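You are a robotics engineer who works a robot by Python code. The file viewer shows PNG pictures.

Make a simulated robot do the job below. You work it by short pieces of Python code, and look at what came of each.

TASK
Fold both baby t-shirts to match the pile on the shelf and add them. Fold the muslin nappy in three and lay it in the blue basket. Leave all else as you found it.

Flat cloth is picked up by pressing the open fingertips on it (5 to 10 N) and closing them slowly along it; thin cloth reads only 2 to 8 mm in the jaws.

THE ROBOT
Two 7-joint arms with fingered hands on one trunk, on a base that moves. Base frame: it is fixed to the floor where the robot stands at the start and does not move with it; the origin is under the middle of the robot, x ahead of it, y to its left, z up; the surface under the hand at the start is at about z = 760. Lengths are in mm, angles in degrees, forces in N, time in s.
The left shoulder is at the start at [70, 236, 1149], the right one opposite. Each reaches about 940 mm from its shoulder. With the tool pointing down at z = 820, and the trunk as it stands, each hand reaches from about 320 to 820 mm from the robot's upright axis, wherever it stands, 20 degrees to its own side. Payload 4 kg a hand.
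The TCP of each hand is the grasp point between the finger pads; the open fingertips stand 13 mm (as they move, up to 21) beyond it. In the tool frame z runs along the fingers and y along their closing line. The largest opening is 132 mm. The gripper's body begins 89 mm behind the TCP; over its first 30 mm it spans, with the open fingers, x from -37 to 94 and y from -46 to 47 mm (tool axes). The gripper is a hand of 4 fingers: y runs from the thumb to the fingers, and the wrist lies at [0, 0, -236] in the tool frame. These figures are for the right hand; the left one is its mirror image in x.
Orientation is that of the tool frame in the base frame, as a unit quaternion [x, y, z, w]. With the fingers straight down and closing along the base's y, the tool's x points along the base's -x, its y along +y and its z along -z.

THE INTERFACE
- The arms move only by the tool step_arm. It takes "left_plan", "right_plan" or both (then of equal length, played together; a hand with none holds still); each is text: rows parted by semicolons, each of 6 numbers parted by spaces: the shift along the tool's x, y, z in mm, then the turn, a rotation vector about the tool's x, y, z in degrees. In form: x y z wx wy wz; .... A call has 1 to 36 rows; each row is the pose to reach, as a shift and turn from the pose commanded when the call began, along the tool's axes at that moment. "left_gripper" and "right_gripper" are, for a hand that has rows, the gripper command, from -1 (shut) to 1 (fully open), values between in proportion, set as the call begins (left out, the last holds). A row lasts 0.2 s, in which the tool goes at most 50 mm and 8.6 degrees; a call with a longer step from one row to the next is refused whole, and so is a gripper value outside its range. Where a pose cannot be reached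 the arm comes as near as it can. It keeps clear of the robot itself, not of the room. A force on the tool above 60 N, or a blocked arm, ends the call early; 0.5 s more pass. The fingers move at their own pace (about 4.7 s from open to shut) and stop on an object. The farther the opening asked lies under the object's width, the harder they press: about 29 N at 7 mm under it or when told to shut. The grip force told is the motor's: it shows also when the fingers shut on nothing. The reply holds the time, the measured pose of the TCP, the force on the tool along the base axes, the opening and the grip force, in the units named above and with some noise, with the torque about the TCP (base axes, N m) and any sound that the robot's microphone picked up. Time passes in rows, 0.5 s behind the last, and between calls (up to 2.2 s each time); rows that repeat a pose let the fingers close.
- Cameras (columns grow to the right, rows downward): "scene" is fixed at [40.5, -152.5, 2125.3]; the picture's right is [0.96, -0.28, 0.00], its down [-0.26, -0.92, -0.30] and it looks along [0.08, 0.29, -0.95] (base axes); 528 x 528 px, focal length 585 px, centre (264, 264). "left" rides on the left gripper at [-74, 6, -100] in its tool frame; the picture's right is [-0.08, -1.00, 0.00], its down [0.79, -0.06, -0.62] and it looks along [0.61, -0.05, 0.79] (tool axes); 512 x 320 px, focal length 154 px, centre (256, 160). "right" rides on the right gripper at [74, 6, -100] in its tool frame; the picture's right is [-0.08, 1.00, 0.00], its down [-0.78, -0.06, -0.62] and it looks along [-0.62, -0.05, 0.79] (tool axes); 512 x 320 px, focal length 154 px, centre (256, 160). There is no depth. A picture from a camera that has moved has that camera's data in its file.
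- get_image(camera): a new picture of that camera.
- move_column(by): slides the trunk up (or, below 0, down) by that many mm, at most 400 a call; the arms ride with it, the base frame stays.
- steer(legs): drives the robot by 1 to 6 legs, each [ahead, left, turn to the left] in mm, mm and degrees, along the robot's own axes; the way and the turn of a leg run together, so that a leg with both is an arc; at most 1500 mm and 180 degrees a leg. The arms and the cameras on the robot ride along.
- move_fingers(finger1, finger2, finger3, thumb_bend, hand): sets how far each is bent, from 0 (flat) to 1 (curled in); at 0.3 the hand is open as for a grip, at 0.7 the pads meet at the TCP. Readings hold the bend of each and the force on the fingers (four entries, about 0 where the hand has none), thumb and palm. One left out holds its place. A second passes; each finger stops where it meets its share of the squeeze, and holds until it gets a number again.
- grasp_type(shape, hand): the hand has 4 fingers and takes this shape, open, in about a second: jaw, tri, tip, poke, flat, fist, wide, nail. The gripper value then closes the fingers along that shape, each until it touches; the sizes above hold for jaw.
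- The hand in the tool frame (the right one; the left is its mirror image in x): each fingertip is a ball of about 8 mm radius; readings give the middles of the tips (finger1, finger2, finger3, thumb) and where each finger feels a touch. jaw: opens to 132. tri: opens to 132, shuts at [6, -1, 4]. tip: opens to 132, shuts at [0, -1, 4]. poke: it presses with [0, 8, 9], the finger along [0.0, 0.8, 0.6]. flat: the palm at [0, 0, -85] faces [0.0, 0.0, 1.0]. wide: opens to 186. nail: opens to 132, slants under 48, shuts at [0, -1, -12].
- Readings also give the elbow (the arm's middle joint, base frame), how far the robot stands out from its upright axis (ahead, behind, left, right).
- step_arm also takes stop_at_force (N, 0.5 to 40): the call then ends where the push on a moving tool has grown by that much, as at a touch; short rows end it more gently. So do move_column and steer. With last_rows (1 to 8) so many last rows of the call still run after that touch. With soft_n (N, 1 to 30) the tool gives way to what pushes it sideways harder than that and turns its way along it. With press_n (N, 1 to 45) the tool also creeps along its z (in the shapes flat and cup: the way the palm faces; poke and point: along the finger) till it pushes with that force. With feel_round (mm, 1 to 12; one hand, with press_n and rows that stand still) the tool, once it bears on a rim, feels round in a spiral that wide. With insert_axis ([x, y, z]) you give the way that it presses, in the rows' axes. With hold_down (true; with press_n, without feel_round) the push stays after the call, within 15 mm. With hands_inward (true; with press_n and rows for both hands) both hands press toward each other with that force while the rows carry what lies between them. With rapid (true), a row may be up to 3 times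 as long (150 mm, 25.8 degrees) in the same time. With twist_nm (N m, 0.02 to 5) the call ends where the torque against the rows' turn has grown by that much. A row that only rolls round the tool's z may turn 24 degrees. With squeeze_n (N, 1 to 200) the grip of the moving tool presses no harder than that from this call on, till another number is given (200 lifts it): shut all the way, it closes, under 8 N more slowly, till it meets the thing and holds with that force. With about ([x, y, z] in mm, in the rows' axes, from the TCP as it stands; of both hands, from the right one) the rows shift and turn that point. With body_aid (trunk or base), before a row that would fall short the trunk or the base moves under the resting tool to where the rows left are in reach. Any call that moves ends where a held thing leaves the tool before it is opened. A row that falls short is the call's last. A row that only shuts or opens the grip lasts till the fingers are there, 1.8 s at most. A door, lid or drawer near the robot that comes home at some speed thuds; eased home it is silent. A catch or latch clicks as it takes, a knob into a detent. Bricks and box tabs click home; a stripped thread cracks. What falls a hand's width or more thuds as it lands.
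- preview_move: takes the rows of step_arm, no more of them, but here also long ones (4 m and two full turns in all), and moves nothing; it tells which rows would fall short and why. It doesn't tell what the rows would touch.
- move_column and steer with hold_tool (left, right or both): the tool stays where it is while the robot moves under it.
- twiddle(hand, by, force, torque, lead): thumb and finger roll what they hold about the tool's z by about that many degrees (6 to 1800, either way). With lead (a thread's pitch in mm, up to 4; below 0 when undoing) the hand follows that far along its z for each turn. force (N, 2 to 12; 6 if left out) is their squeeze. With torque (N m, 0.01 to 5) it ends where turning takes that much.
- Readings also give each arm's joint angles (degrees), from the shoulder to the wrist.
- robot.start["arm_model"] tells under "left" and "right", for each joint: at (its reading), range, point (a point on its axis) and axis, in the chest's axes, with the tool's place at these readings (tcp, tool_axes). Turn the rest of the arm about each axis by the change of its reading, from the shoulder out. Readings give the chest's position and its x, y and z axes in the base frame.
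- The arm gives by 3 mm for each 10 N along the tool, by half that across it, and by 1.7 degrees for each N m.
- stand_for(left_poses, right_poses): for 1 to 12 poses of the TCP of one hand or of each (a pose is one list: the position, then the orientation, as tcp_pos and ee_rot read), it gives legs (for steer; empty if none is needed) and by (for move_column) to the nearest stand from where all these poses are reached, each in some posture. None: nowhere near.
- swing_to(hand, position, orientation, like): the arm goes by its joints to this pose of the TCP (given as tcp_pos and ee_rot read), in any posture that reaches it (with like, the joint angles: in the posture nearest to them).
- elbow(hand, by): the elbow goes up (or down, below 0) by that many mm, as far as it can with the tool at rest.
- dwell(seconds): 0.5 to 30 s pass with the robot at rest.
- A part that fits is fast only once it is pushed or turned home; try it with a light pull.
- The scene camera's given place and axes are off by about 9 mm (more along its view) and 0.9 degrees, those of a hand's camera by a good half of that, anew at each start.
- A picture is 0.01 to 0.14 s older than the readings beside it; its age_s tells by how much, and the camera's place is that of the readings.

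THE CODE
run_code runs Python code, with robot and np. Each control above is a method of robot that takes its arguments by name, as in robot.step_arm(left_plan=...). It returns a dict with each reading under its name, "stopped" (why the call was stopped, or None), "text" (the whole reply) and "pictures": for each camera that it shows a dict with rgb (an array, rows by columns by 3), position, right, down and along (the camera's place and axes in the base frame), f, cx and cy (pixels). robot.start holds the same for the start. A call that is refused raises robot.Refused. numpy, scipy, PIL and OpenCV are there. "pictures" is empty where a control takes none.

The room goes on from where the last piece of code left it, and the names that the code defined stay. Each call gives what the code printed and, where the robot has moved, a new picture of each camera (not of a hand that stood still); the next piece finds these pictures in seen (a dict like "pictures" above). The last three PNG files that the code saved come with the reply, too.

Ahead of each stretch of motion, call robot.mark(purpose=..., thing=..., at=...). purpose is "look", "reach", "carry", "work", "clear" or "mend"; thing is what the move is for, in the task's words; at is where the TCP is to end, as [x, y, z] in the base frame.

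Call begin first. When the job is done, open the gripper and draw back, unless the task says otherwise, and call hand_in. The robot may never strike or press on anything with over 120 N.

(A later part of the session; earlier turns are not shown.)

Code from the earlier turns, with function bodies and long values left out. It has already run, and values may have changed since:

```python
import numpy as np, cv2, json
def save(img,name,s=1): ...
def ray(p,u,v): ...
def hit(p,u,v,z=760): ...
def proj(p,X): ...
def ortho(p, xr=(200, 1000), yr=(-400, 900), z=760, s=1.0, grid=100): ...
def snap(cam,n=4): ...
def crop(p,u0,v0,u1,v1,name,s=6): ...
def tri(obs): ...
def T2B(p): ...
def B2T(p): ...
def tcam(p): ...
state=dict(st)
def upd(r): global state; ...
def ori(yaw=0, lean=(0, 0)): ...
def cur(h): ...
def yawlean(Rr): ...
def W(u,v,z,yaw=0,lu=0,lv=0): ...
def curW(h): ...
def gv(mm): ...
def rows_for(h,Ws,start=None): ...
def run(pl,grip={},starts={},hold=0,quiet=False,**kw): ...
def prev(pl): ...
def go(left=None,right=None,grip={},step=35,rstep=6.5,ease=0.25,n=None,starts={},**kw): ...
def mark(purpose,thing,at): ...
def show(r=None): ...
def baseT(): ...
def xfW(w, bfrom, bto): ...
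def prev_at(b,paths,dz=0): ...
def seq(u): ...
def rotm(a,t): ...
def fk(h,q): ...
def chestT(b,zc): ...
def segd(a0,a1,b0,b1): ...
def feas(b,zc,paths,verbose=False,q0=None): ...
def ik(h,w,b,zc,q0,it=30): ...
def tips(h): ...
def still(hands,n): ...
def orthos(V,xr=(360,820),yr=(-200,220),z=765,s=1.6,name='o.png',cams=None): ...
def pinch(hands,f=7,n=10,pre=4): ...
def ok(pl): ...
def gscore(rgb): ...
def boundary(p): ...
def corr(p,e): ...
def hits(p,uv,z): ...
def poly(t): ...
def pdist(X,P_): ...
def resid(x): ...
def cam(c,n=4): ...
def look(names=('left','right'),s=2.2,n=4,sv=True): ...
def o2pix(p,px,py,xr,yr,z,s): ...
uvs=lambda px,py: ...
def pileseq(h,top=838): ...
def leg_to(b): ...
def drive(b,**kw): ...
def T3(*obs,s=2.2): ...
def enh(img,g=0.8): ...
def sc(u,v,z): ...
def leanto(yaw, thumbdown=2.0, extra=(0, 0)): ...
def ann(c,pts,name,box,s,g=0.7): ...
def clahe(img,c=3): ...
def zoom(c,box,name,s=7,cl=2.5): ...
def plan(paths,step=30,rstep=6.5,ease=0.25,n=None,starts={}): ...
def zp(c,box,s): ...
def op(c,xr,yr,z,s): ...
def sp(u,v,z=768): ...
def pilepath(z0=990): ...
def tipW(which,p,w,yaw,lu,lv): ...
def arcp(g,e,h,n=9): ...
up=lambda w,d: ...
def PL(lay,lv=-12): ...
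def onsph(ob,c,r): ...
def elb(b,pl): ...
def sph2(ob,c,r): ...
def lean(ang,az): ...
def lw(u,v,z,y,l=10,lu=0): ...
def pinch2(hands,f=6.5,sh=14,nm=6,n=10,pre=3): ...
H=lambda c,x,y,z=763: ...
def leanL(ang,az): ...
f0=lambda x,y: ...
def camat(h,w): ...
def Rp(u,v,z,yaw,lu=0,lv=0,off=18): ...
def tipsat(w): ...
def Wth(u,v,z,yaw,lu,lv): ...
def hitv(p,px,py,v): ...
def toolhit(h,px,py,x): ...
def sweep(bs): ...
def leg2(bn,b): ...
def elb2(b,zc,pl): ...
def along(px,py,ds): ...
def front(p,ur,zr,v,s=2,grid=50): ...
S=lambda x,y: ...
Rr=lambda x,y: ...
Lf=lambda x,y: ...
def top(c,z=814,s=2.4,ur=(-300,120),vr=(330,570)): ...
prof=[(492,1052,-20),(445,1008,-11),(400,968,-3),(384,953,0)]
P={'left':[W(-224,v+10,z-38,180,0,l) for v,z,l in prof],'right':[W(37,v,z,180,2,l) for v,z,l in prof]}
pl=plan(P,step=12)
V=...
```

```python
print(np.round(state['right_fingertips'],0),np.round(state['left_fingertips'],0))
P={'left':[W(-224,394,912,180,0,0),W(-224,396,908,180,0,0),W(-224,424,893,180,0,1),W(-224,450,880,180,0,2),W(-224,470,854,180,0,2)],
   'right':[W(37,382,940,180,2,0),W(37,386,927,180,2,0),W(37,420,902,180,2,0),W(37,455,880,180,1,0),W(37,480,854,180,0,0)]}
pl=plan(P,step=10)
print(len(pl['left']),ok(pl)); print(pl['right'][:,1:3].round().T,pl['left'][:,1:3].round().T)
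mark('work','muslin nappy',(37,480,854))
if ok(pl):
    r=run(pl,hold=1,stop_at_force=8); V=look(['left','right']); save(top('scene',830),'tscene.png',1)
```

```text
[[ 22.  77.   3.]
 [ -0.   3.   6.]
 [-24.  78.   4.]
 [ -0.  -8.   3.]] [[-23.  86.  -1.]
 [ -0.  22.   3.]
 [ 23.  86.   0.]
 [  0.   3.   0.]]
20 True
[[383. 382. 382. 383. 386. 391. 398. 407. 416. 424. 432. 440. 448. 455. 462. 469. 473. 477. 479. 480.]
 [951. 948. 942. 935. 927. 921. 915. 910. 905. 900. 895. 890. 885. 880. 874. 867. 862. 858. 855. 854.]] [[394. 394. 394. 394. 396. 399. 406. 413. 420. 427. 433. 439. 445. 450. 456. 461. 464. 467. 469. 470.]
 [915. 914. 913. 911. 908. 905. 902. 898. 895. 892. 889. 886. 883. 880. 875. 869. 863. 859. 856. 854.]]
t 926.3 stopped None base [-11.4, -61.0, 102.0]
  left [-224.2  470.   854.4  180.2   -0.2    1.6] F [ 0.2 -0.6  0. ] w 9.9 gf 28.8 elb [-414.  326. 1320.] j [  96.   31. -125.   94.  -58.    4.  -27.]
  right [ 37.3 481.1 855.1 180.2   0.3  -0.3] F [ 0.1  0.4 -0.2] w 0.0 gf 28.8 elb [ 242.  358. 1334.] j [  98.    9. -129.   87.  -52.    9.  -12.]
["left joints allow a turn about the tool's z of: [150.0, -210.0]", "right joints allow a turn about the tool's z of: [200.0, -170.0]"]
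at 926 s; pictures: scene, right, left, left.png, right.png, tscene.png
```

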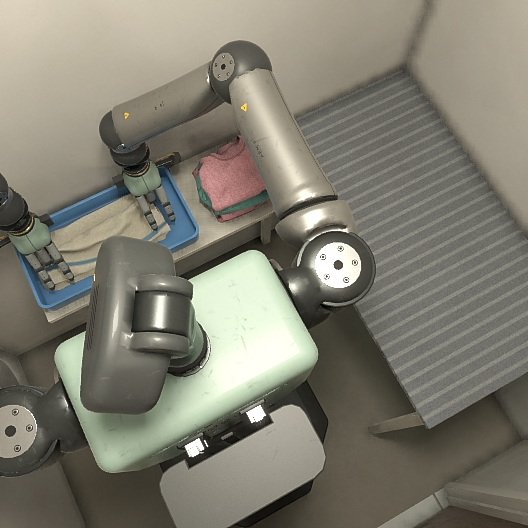

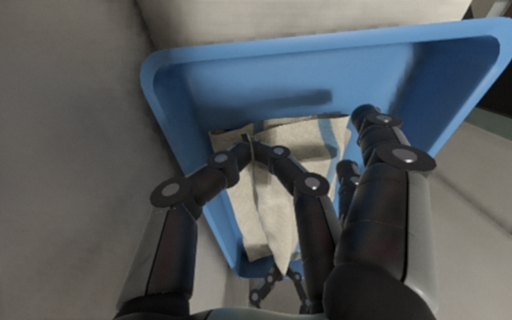

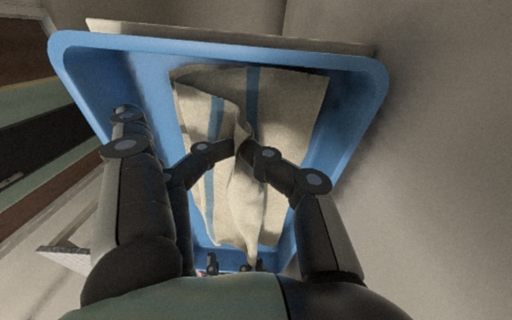

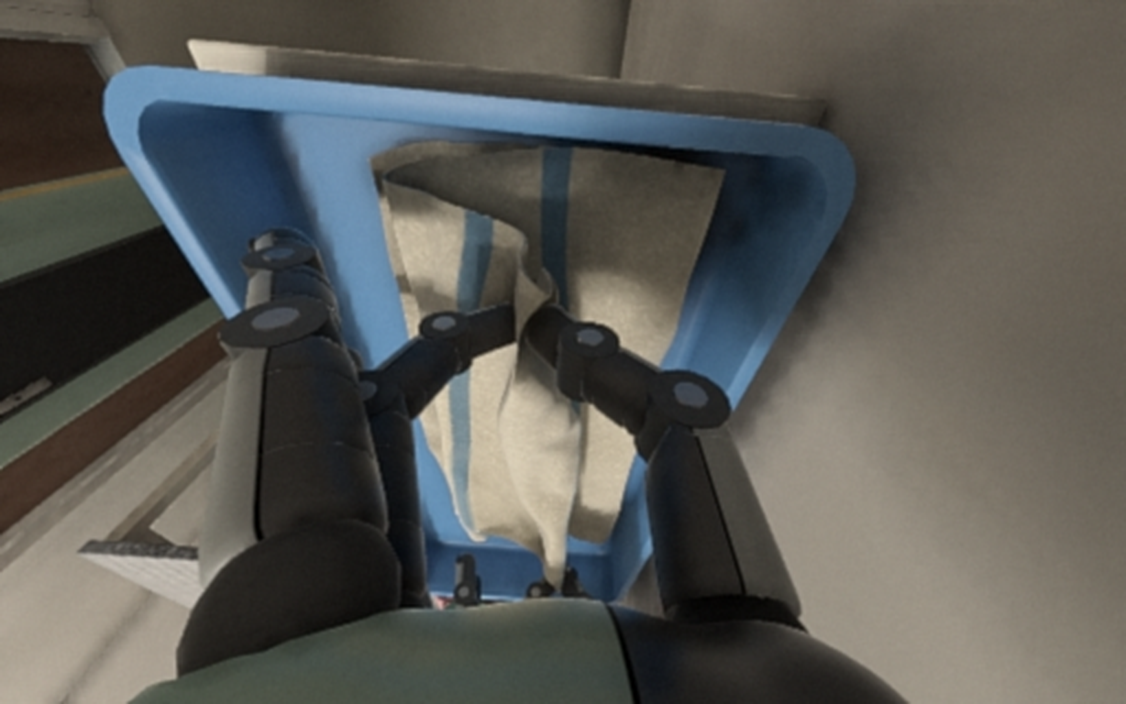

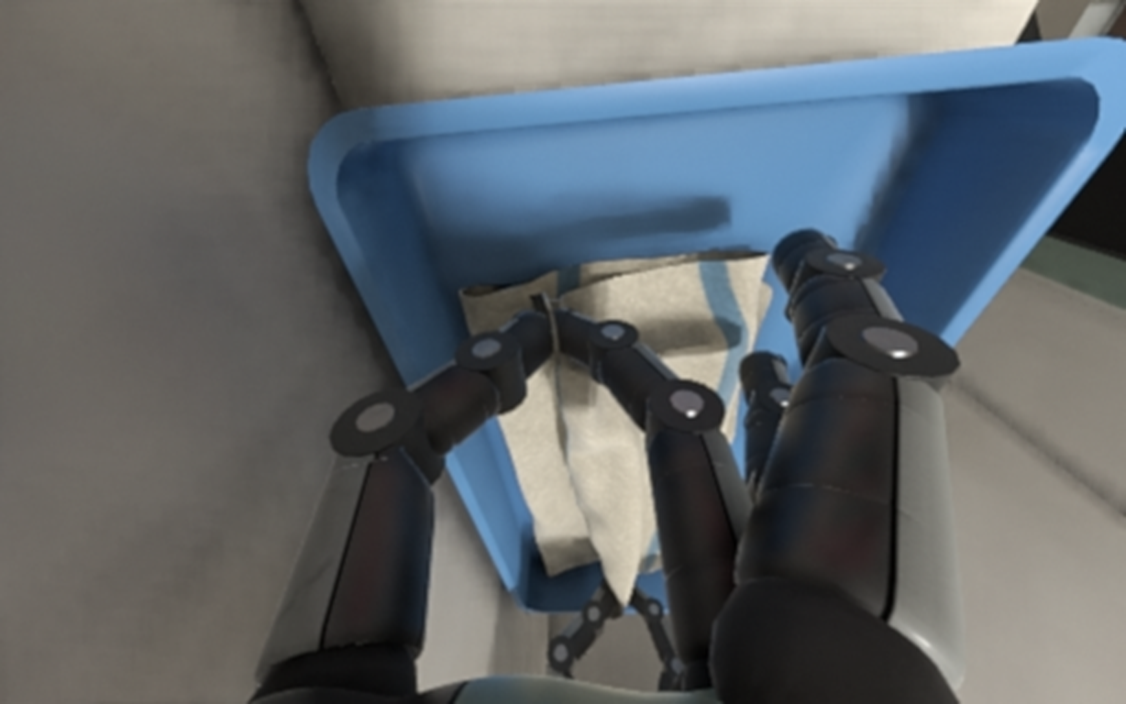

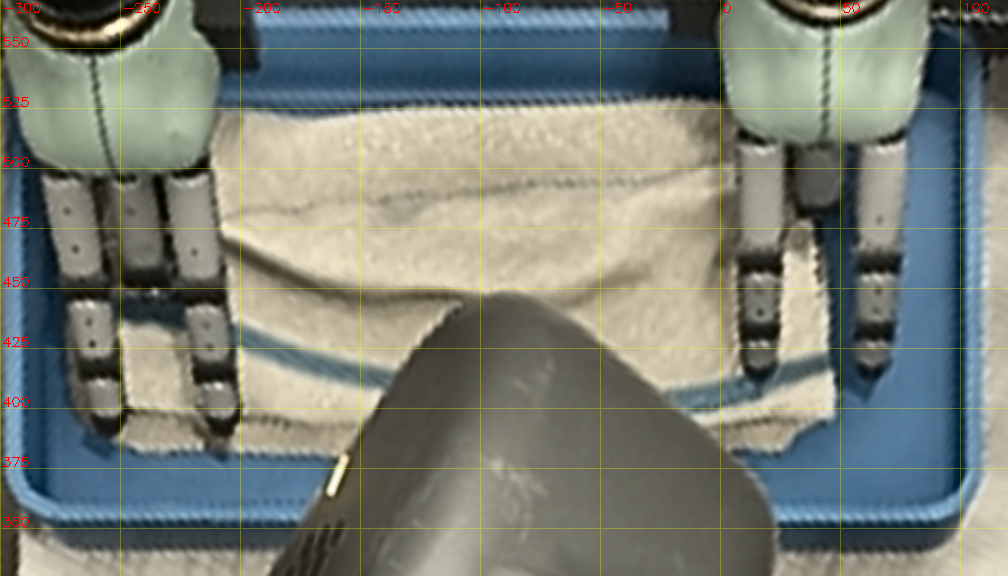

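```python
zoom('left',(190,70,290,200),'zl.png',8); zoom('right',(240,190,320,285),'zr.png',10); zoom('right',(200,105,300,215),'zr2.png',8)
```

```text
at 926 s; pictures: zl.png, zr.png, zr2.png
```

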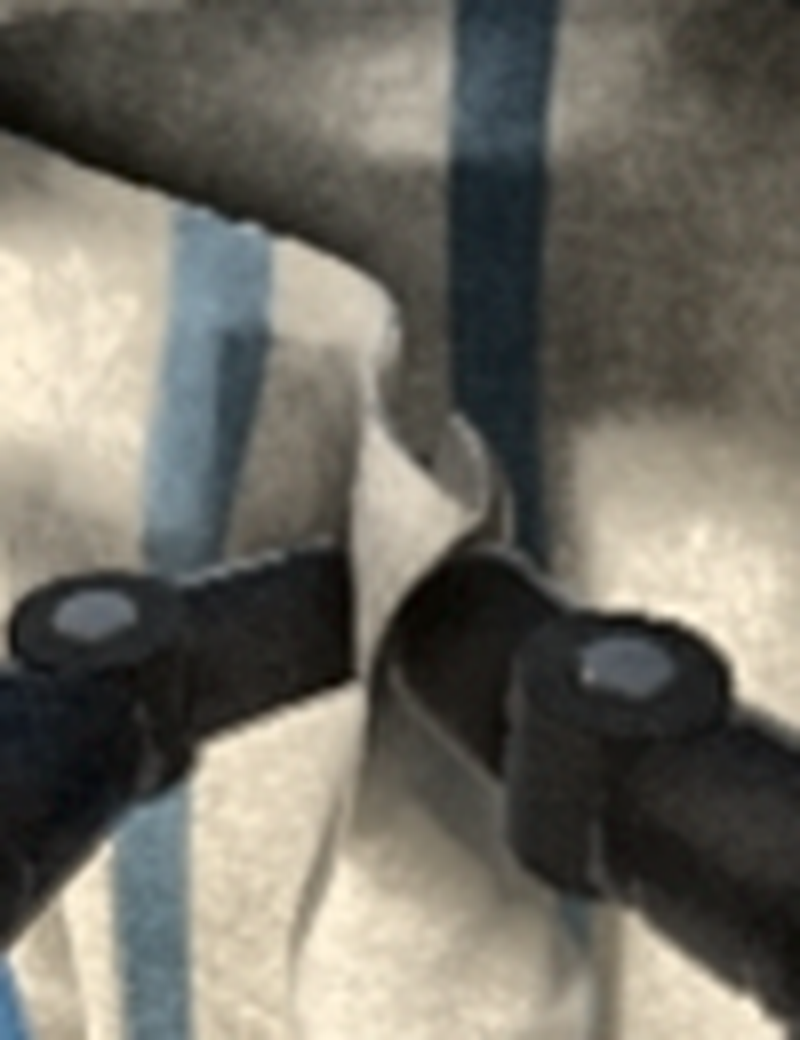

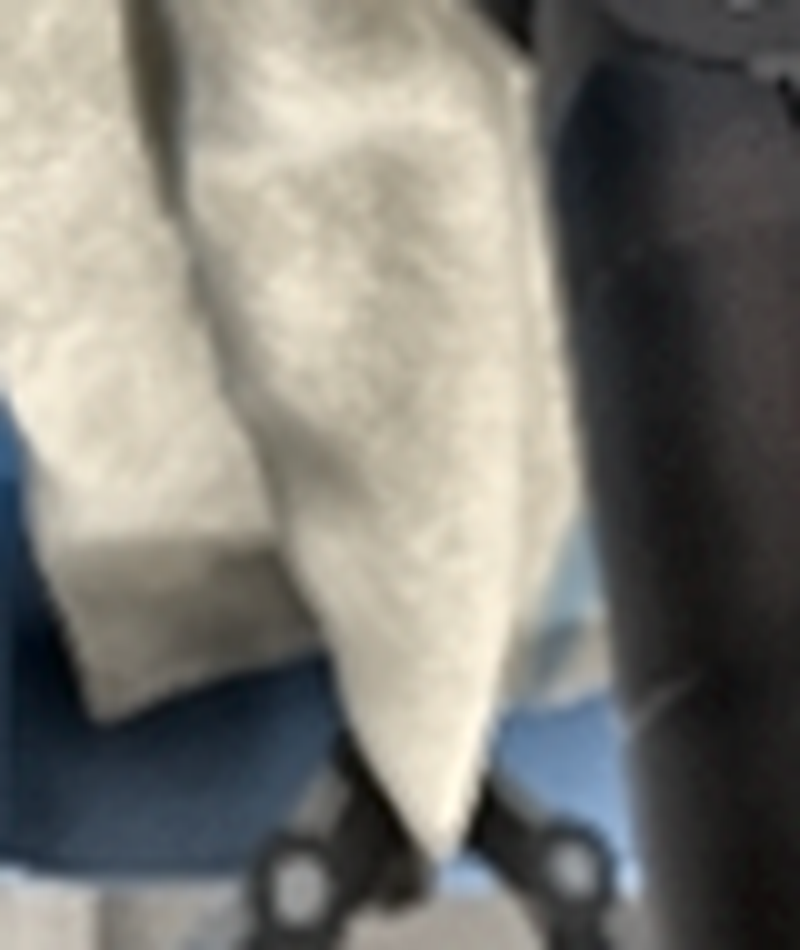

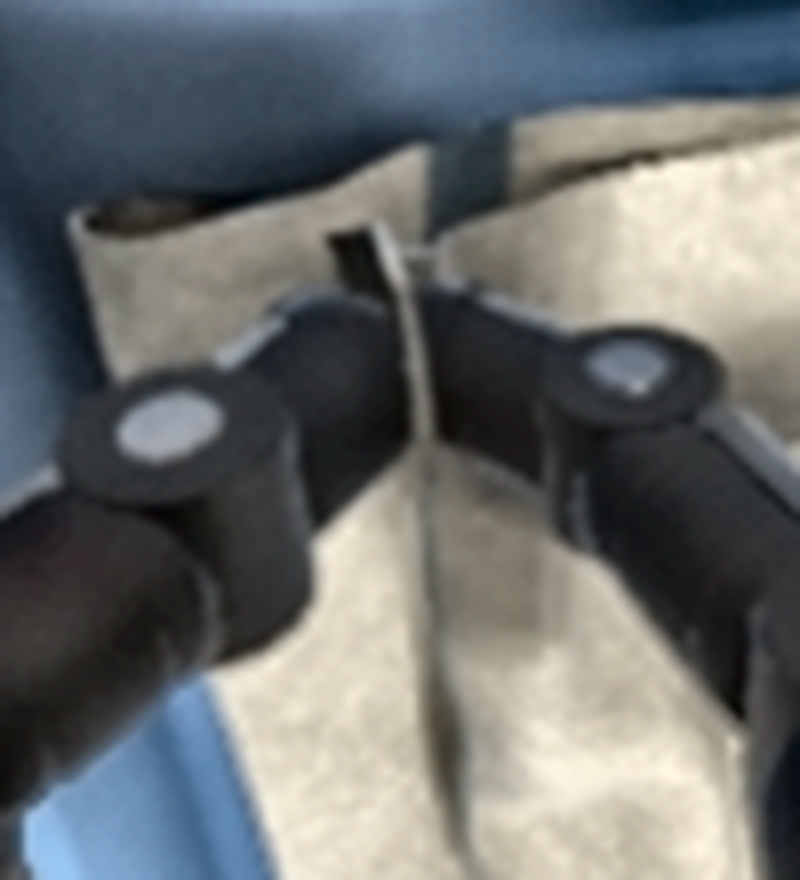

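```python
mark('work','muslin nappy',(37,487,848))
pl=plan({'left':[W(-226,485,849,180,0,-3)],'right':[W(38,487,848,180,0,-3)]},step=5)
r=run(pl,quiet=True,stop_at_force=6); print(r['stopped'],curW('left'),curW('right'))
if not r['stopped']:
    mark('clear','muslin nappy',(38,470,945))
    pl=plan({'left':[W(-226,494,861,180,0,-9),W(-226,500,884,180,0,-15),W(-226,492,915,180,0,-15),W(-226,470,945,180,0,-10)],
             'right':[W(38,494,860,180,0,-9),W(38,500,884,180,0,-15),W(38,492,915,180,0,-15),W(38,470,945,180,0,-10)]},step=10)
    pl={h:np.vstack([[curW(h)]*4,p]) for h,p in pl.items()}
    print(len(pl['left']),ok(pl))
    r=run(pl,grip={'left':20,'right':16},stop_at_force=8)
V=look(['left','right']); save(top('scene',830),'tscene.png',1)
```

```text
None [-225.7  484.9  848.5  179.7   -0.2   -2.7] [ 38.2 486.1 847.9 179.9  -0.4  -2.6]
19 True
t 934.5 stopped None base [-11.4, -61.0, 102.0]
  left [-225.5  470.   945.3  179.9    0.1  -10.4] F [ 0.4 -0.8 -0.5] w 21.0 gf 0.2 elb [-458.  296. 1363.] j [ 104.   39. -119.  112.  -64.   -7.  -20.]
  right [ 37.6 469.7 944.2 179.9   0.  -10.4] F [ 0.2  0.7 -0.4] w 16.0 gf 0.0 elb [ 287.  345. 1374.] j [ 104.   17. -118.  104.  -63.   -4.   -4.]
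["left joints allow a turn about the tool's z of: [160.0, -190.0]", "right joints allow a turn about the tool's z of: [180.0, -180.0]"]
at 935 s; pictures: scene, right, left, left.png, right.png, tscene.png
```

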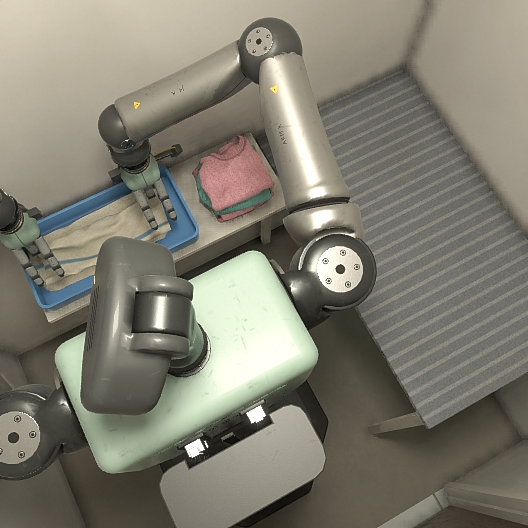

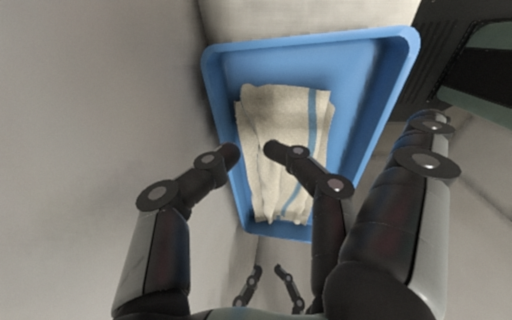

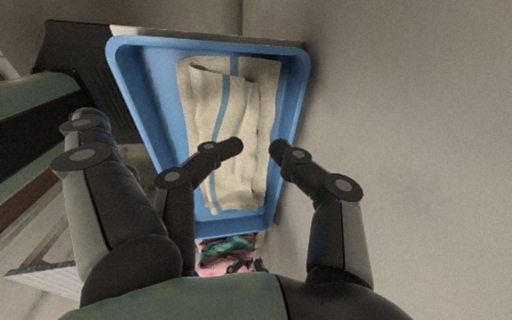

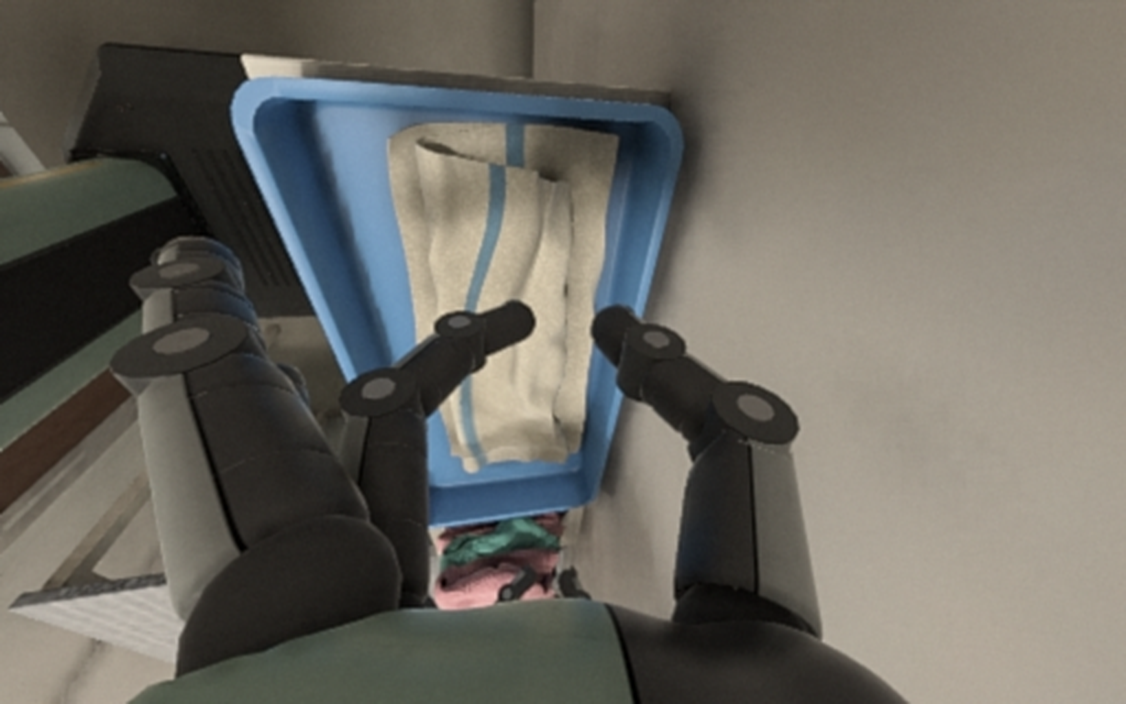

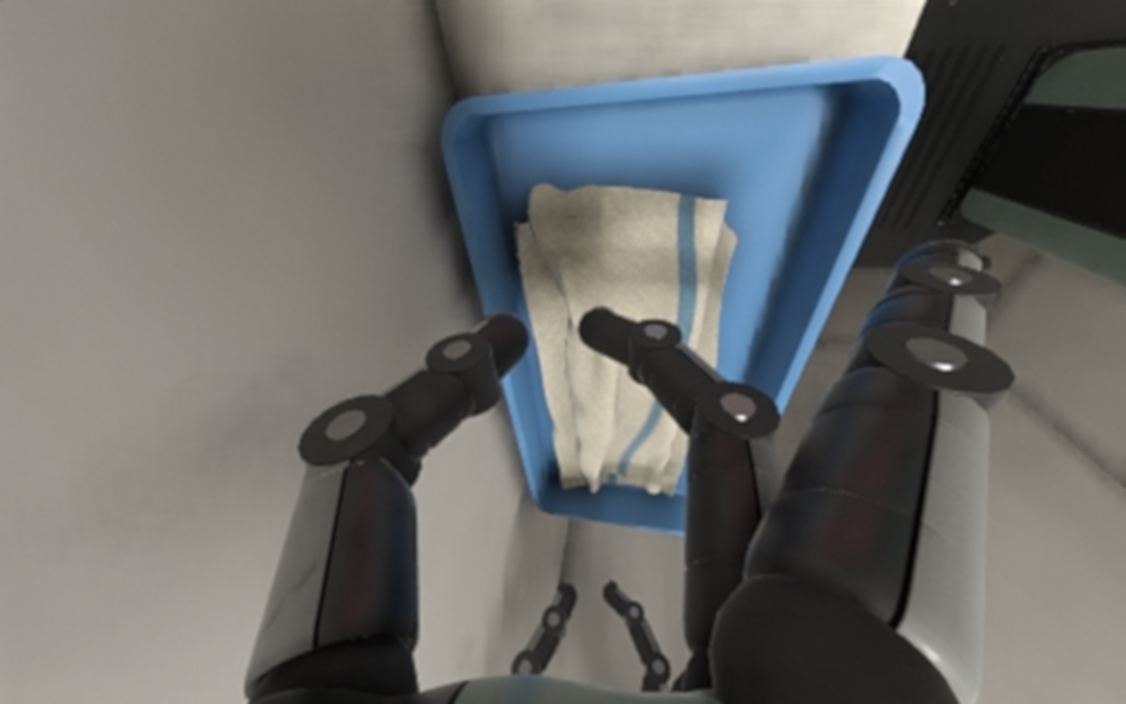

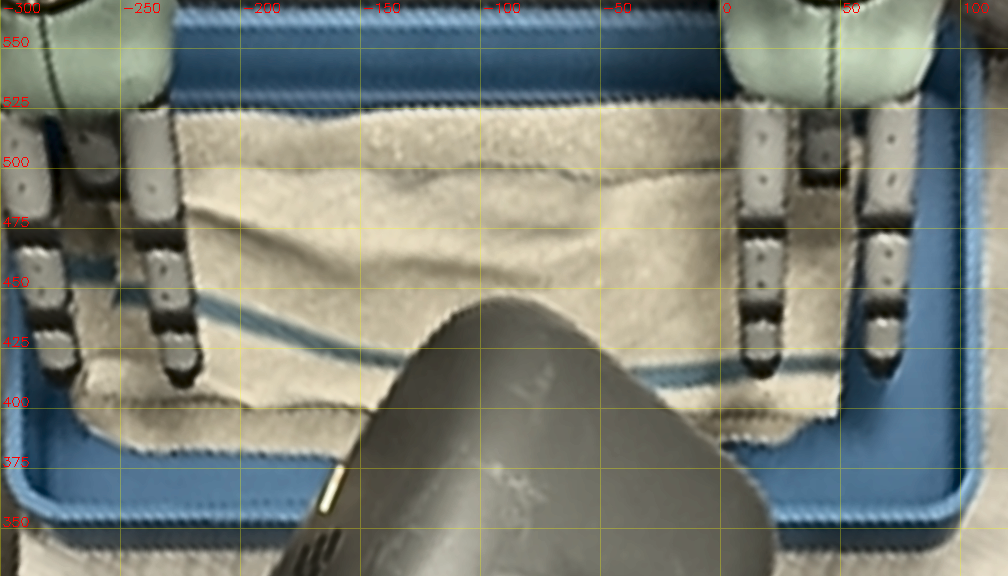

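```python
print('top L corner',tri([Lf(568,182),Rr(595,492)]),'near fold L',tri([Lf(417,142),Rr(655,493)]),'far fold L',tri([Lf(619,134),Rr(562,488)]))
print('near fold R',tri([Lf(470,471),Rr(726,200)]),'top R corner',tri([Lf(563,462),Rr(535,186)]))
save(np.vstack([top('left',825),top('right',825)]),'t.png',1)
zoom('left',(165,45,300,225),'zl.png',6); zoom('right',(220,70,345,235),'zr.png',6)
```

```text
top L corner (array([-254. ,  481.2,  843.2]), [7.3, 7.3]) near fold L (array([-266.6,  409.2,  826.3]), [1.5, 1.5]) far fold L (array([-276.3,  516.6,  830.6]), [1.1, 1.1])
near fold R (array([ 46.9, 401.6, 820.7]), [5.5, 5.5]) top R corner (array([ 56.4, 510.4, 814.5]), [2.8, 2.8])
at 935 s; pictures: t.png, zl.png, zr.png
```

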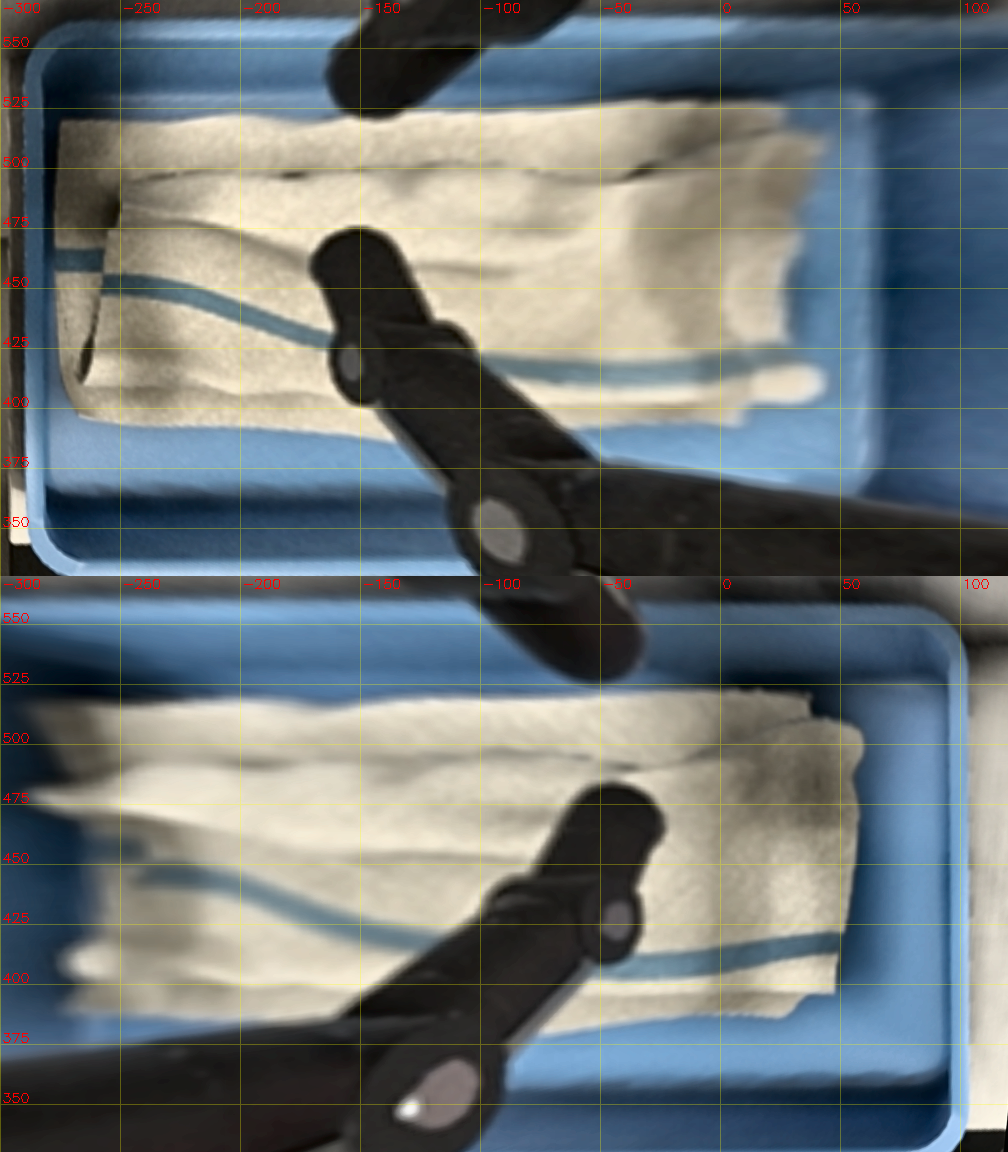

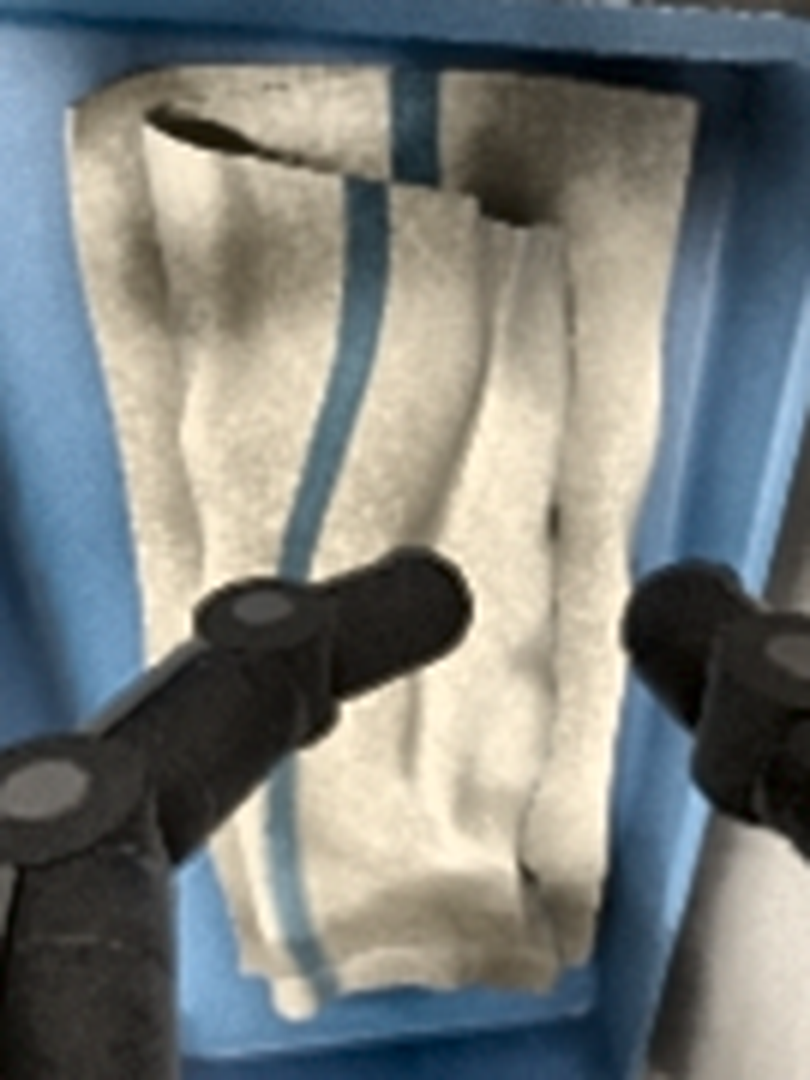

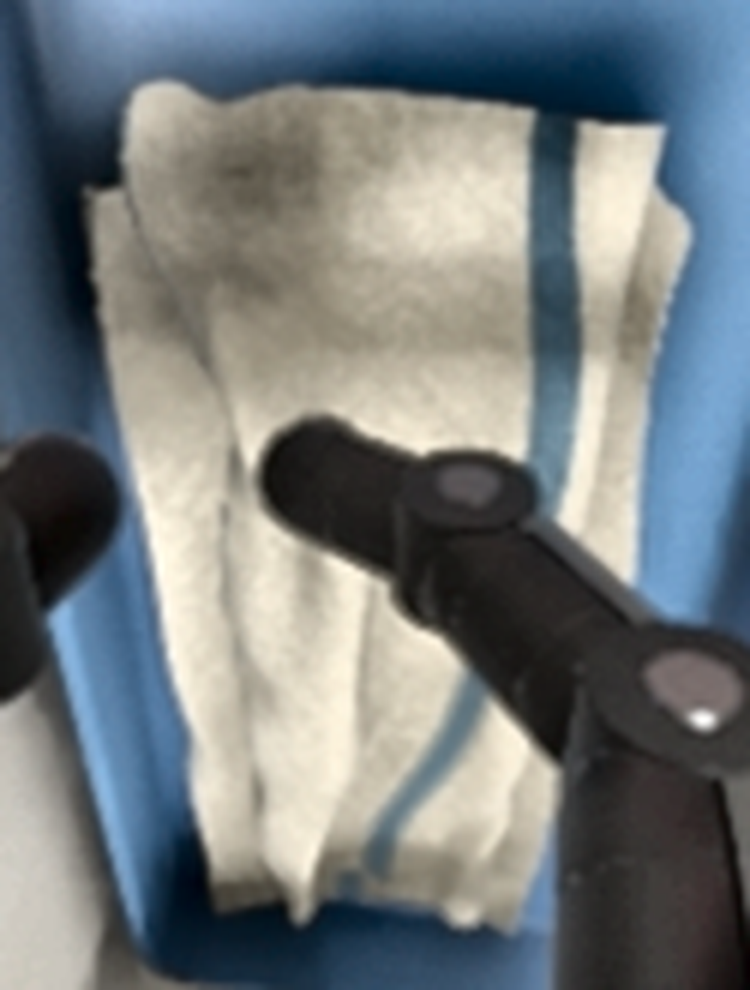

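```python
print('ridge peak',tri([(V['left'],165+478/6,45+200/6),(V['right'],220+302/6,70+922/6)]))
print('near fold L',tri([(V['left'],165+146/6,45+120/6),(V['right'],220+463/6,70+922/6)]))
for px in ((478,200),(485,330),(440,500)):
    print(px,[hit(V['left'],165+px[0]/6,45+px[1]/6,z).round() for z in (825,840,855)])
save(clahe(np.ascontiguousarray(V['scene']['rgb'][120:240,175:300]),1.5),'pile.png',8)
```

```text
ridge peak (array([-257.4,  473.6,  839.9]), [1.0, 1.0])
near fold L (array([-266.1,  409.7,  825.8]), [0.6, 0.6])
(478, 200) [array([-255.,  474.,  825.]), array([-257.,  473.,  840.]), array([-260.,  471.,  855.])]
(485, 330) [array([-228.,  477.,  825.]), array([-232.,  475.,  840.]), array([-237.,  473.,  855.])]
(440, 500) [array([-185.,  466.,  825.]), array([-192.,  465.,  840.]), array([-200.,  464.,  855.])]
at 935 s; pictures: pile.png
```

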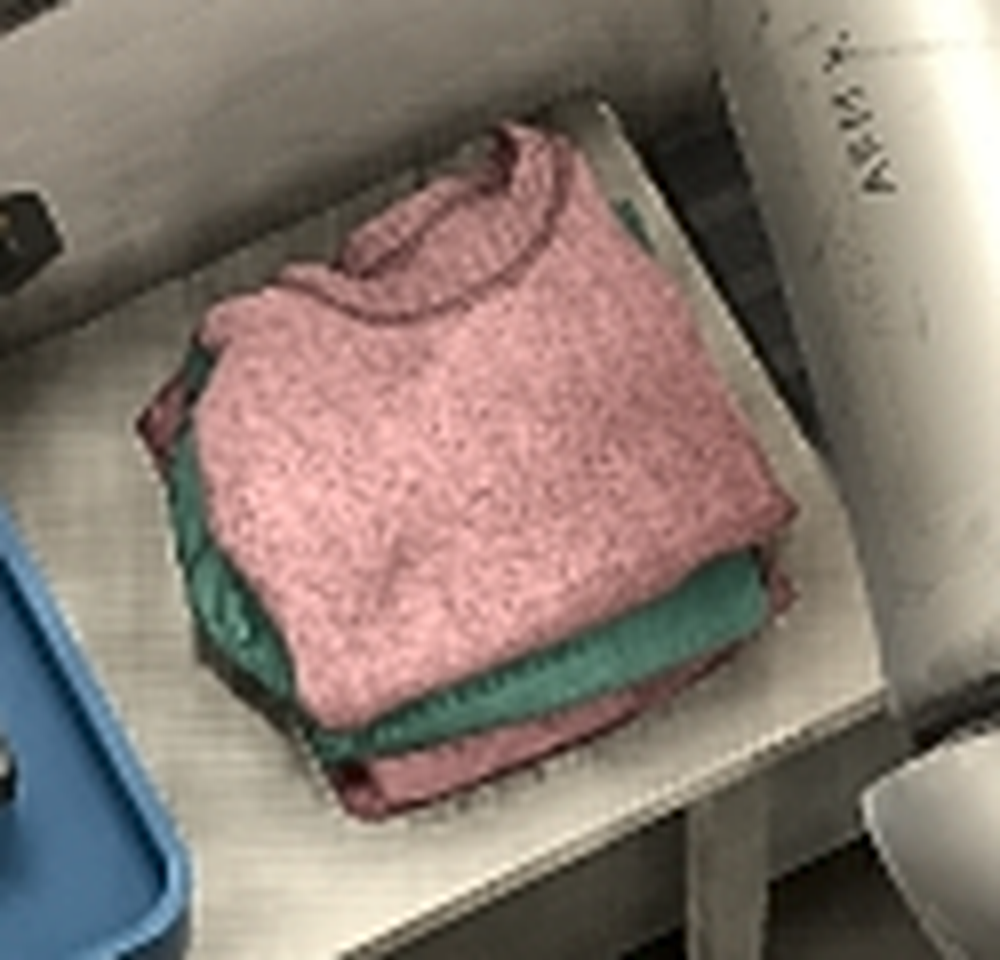

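```python
mark('clear','muslin nappy',(90,345,1090))
pl=plan({'left':[W(-235,420,1010,180,0,-6),W(-265,345,1090,180,0,0)],'right':[W(50,420,1010,180,0,-6),W(90,345,1090,180,0,0)]},step=16)
print(len(pl['left']),ok(pl),elb2(baseT(),1308,pl))
if ok(pl):
    r=run(pl,grip={'left':132,'right':132},hold=6)
    V=look(['scene','left','right'])
```

```text
17 True {'left': (array([-500.,  195., 1375.]), array([-452.,  294., 1482.]), 12), 'right': (array([ 277.,  258., 1390.]), array([ 345.,  343., 1515.]), 16)}
t 939.2 stopped None base [-11.4, -61.0, 102.0]
  left [-264.2  345.7 1090.9  180.2    0.1    0.2] F [ 0.5 -0.  -0.3] w 131.8 gf 0.1 elb [-509.  204. 1462.] j [ 133.   50. -122.  133.  -74.   21.  -12.]
  right [  90.5  345.5 1091.   180.1    0.     0.1] F [ 0.1  0.7 -0.1] w 132.0 gf 0.1 elb [ 364.  277. 1476.] j [ 124.   31. -110.  128.  -71.   22.    6.]
["left joints allow a turn about the tool's z of: [160.0, -180.0]", "right joints allow a turn about the tool's z of: [160.0, -180.0]"]
at 939 s; pictures: scene, right, left, scene.png, left.png, right.png
```

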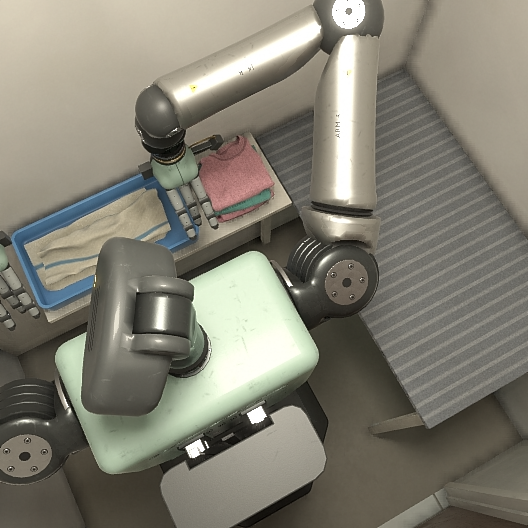

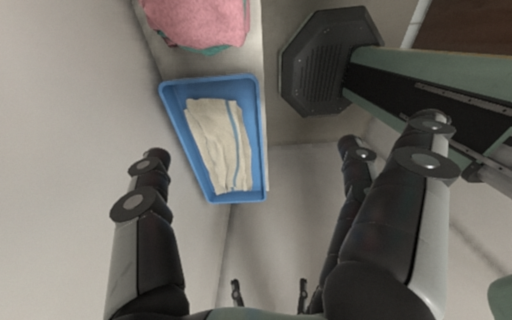

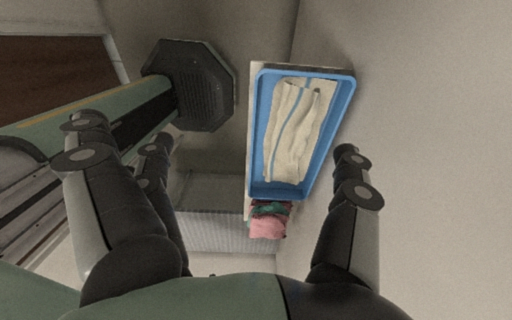

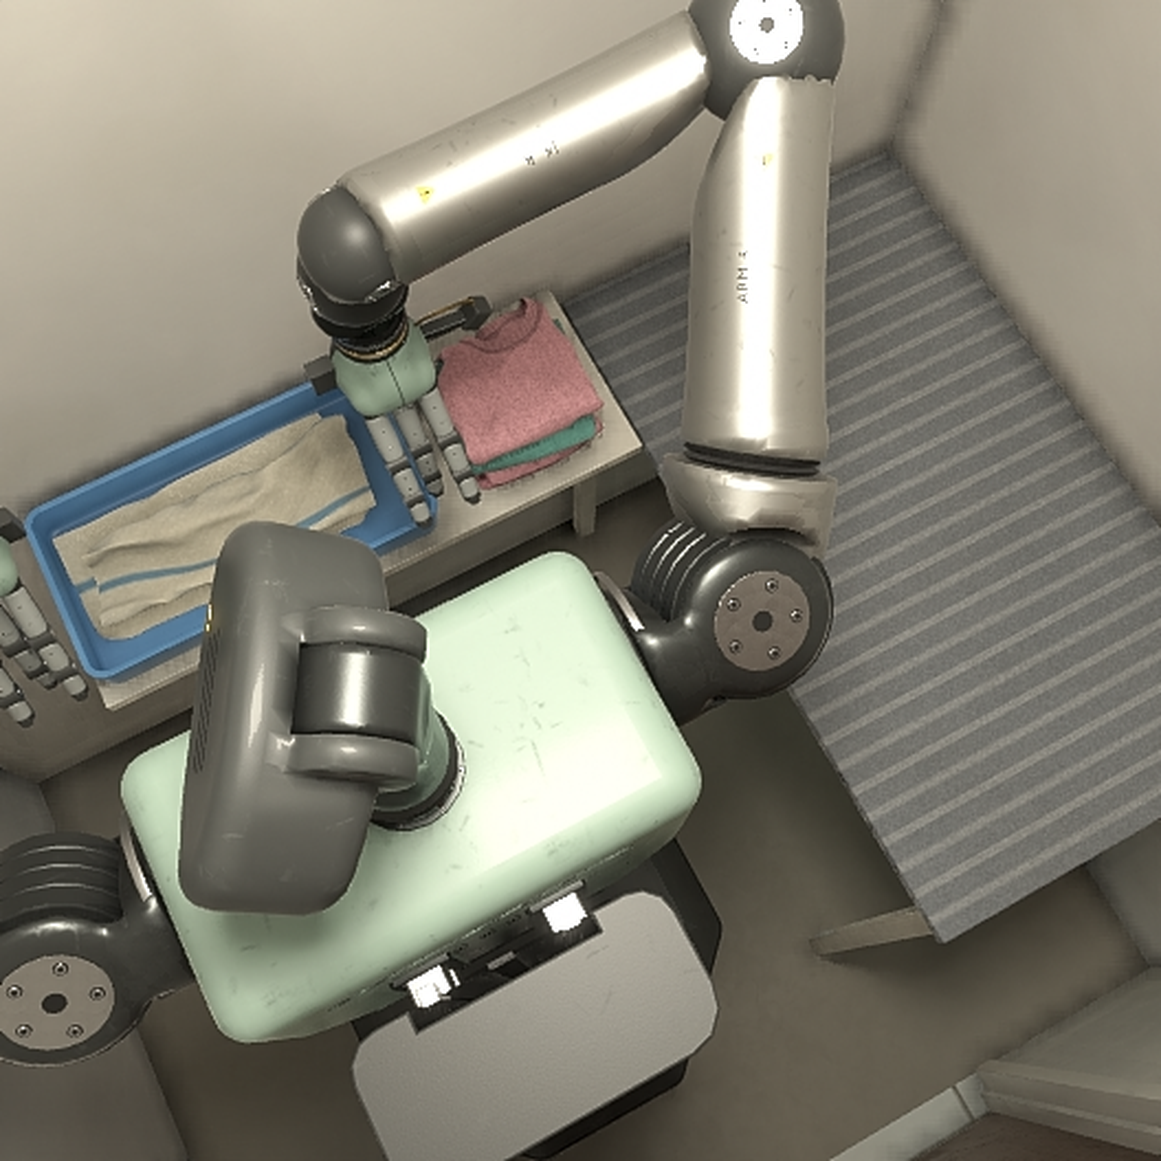

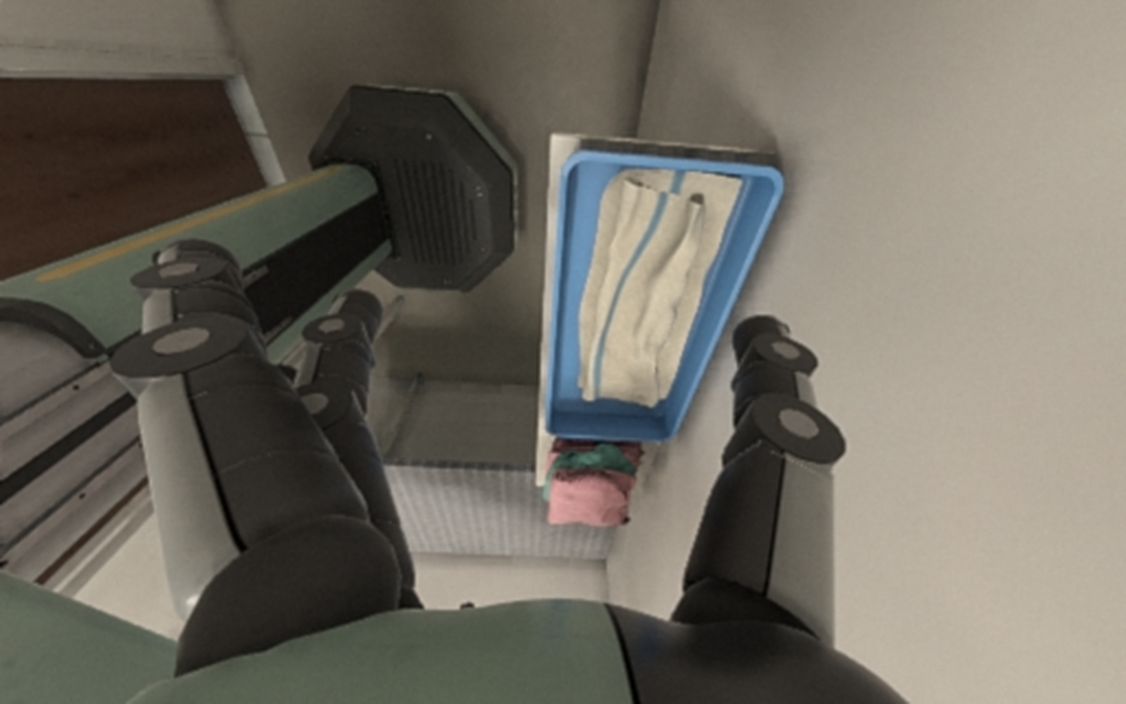

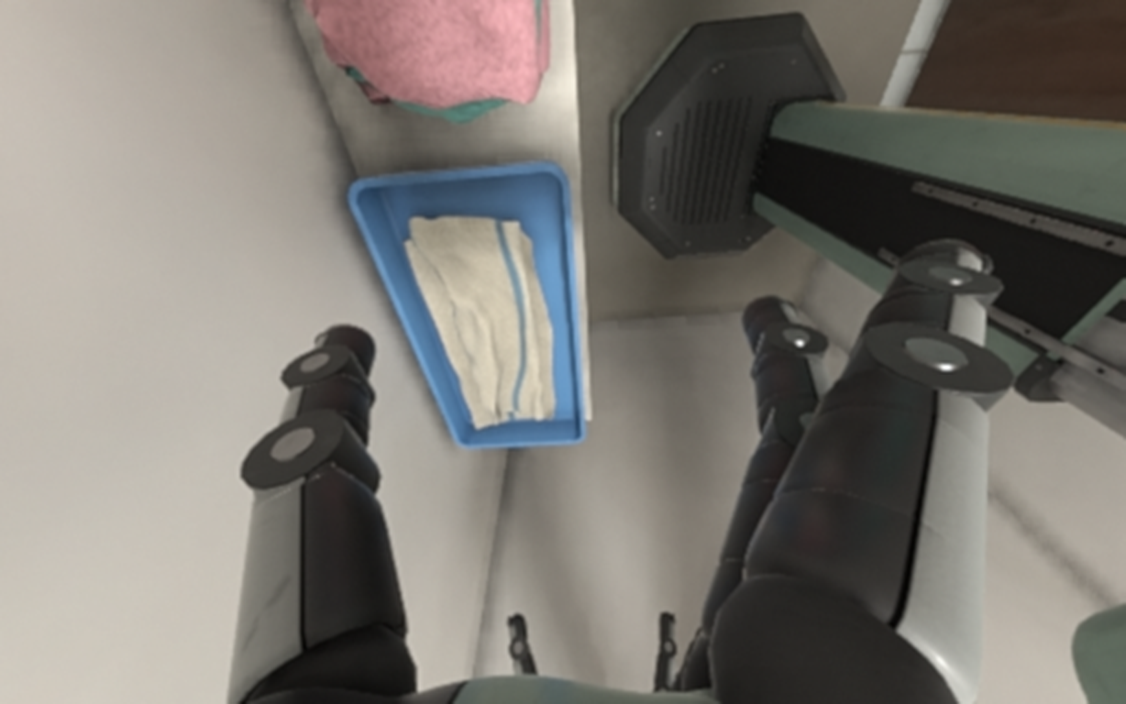

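```python
s0=robot.start['pictures']['scene']['rgb']; s1=V['scene']['rgb']
save(np.hstack([s0,s1]),'cmp.png',1.6)
save(np.hstack([s0[120:330,0:300],s1[120:330,0:300]]),'cmp2.png',2.8)
```

```text
at 939 s; pictures: cmp.png, cmp2.png
```

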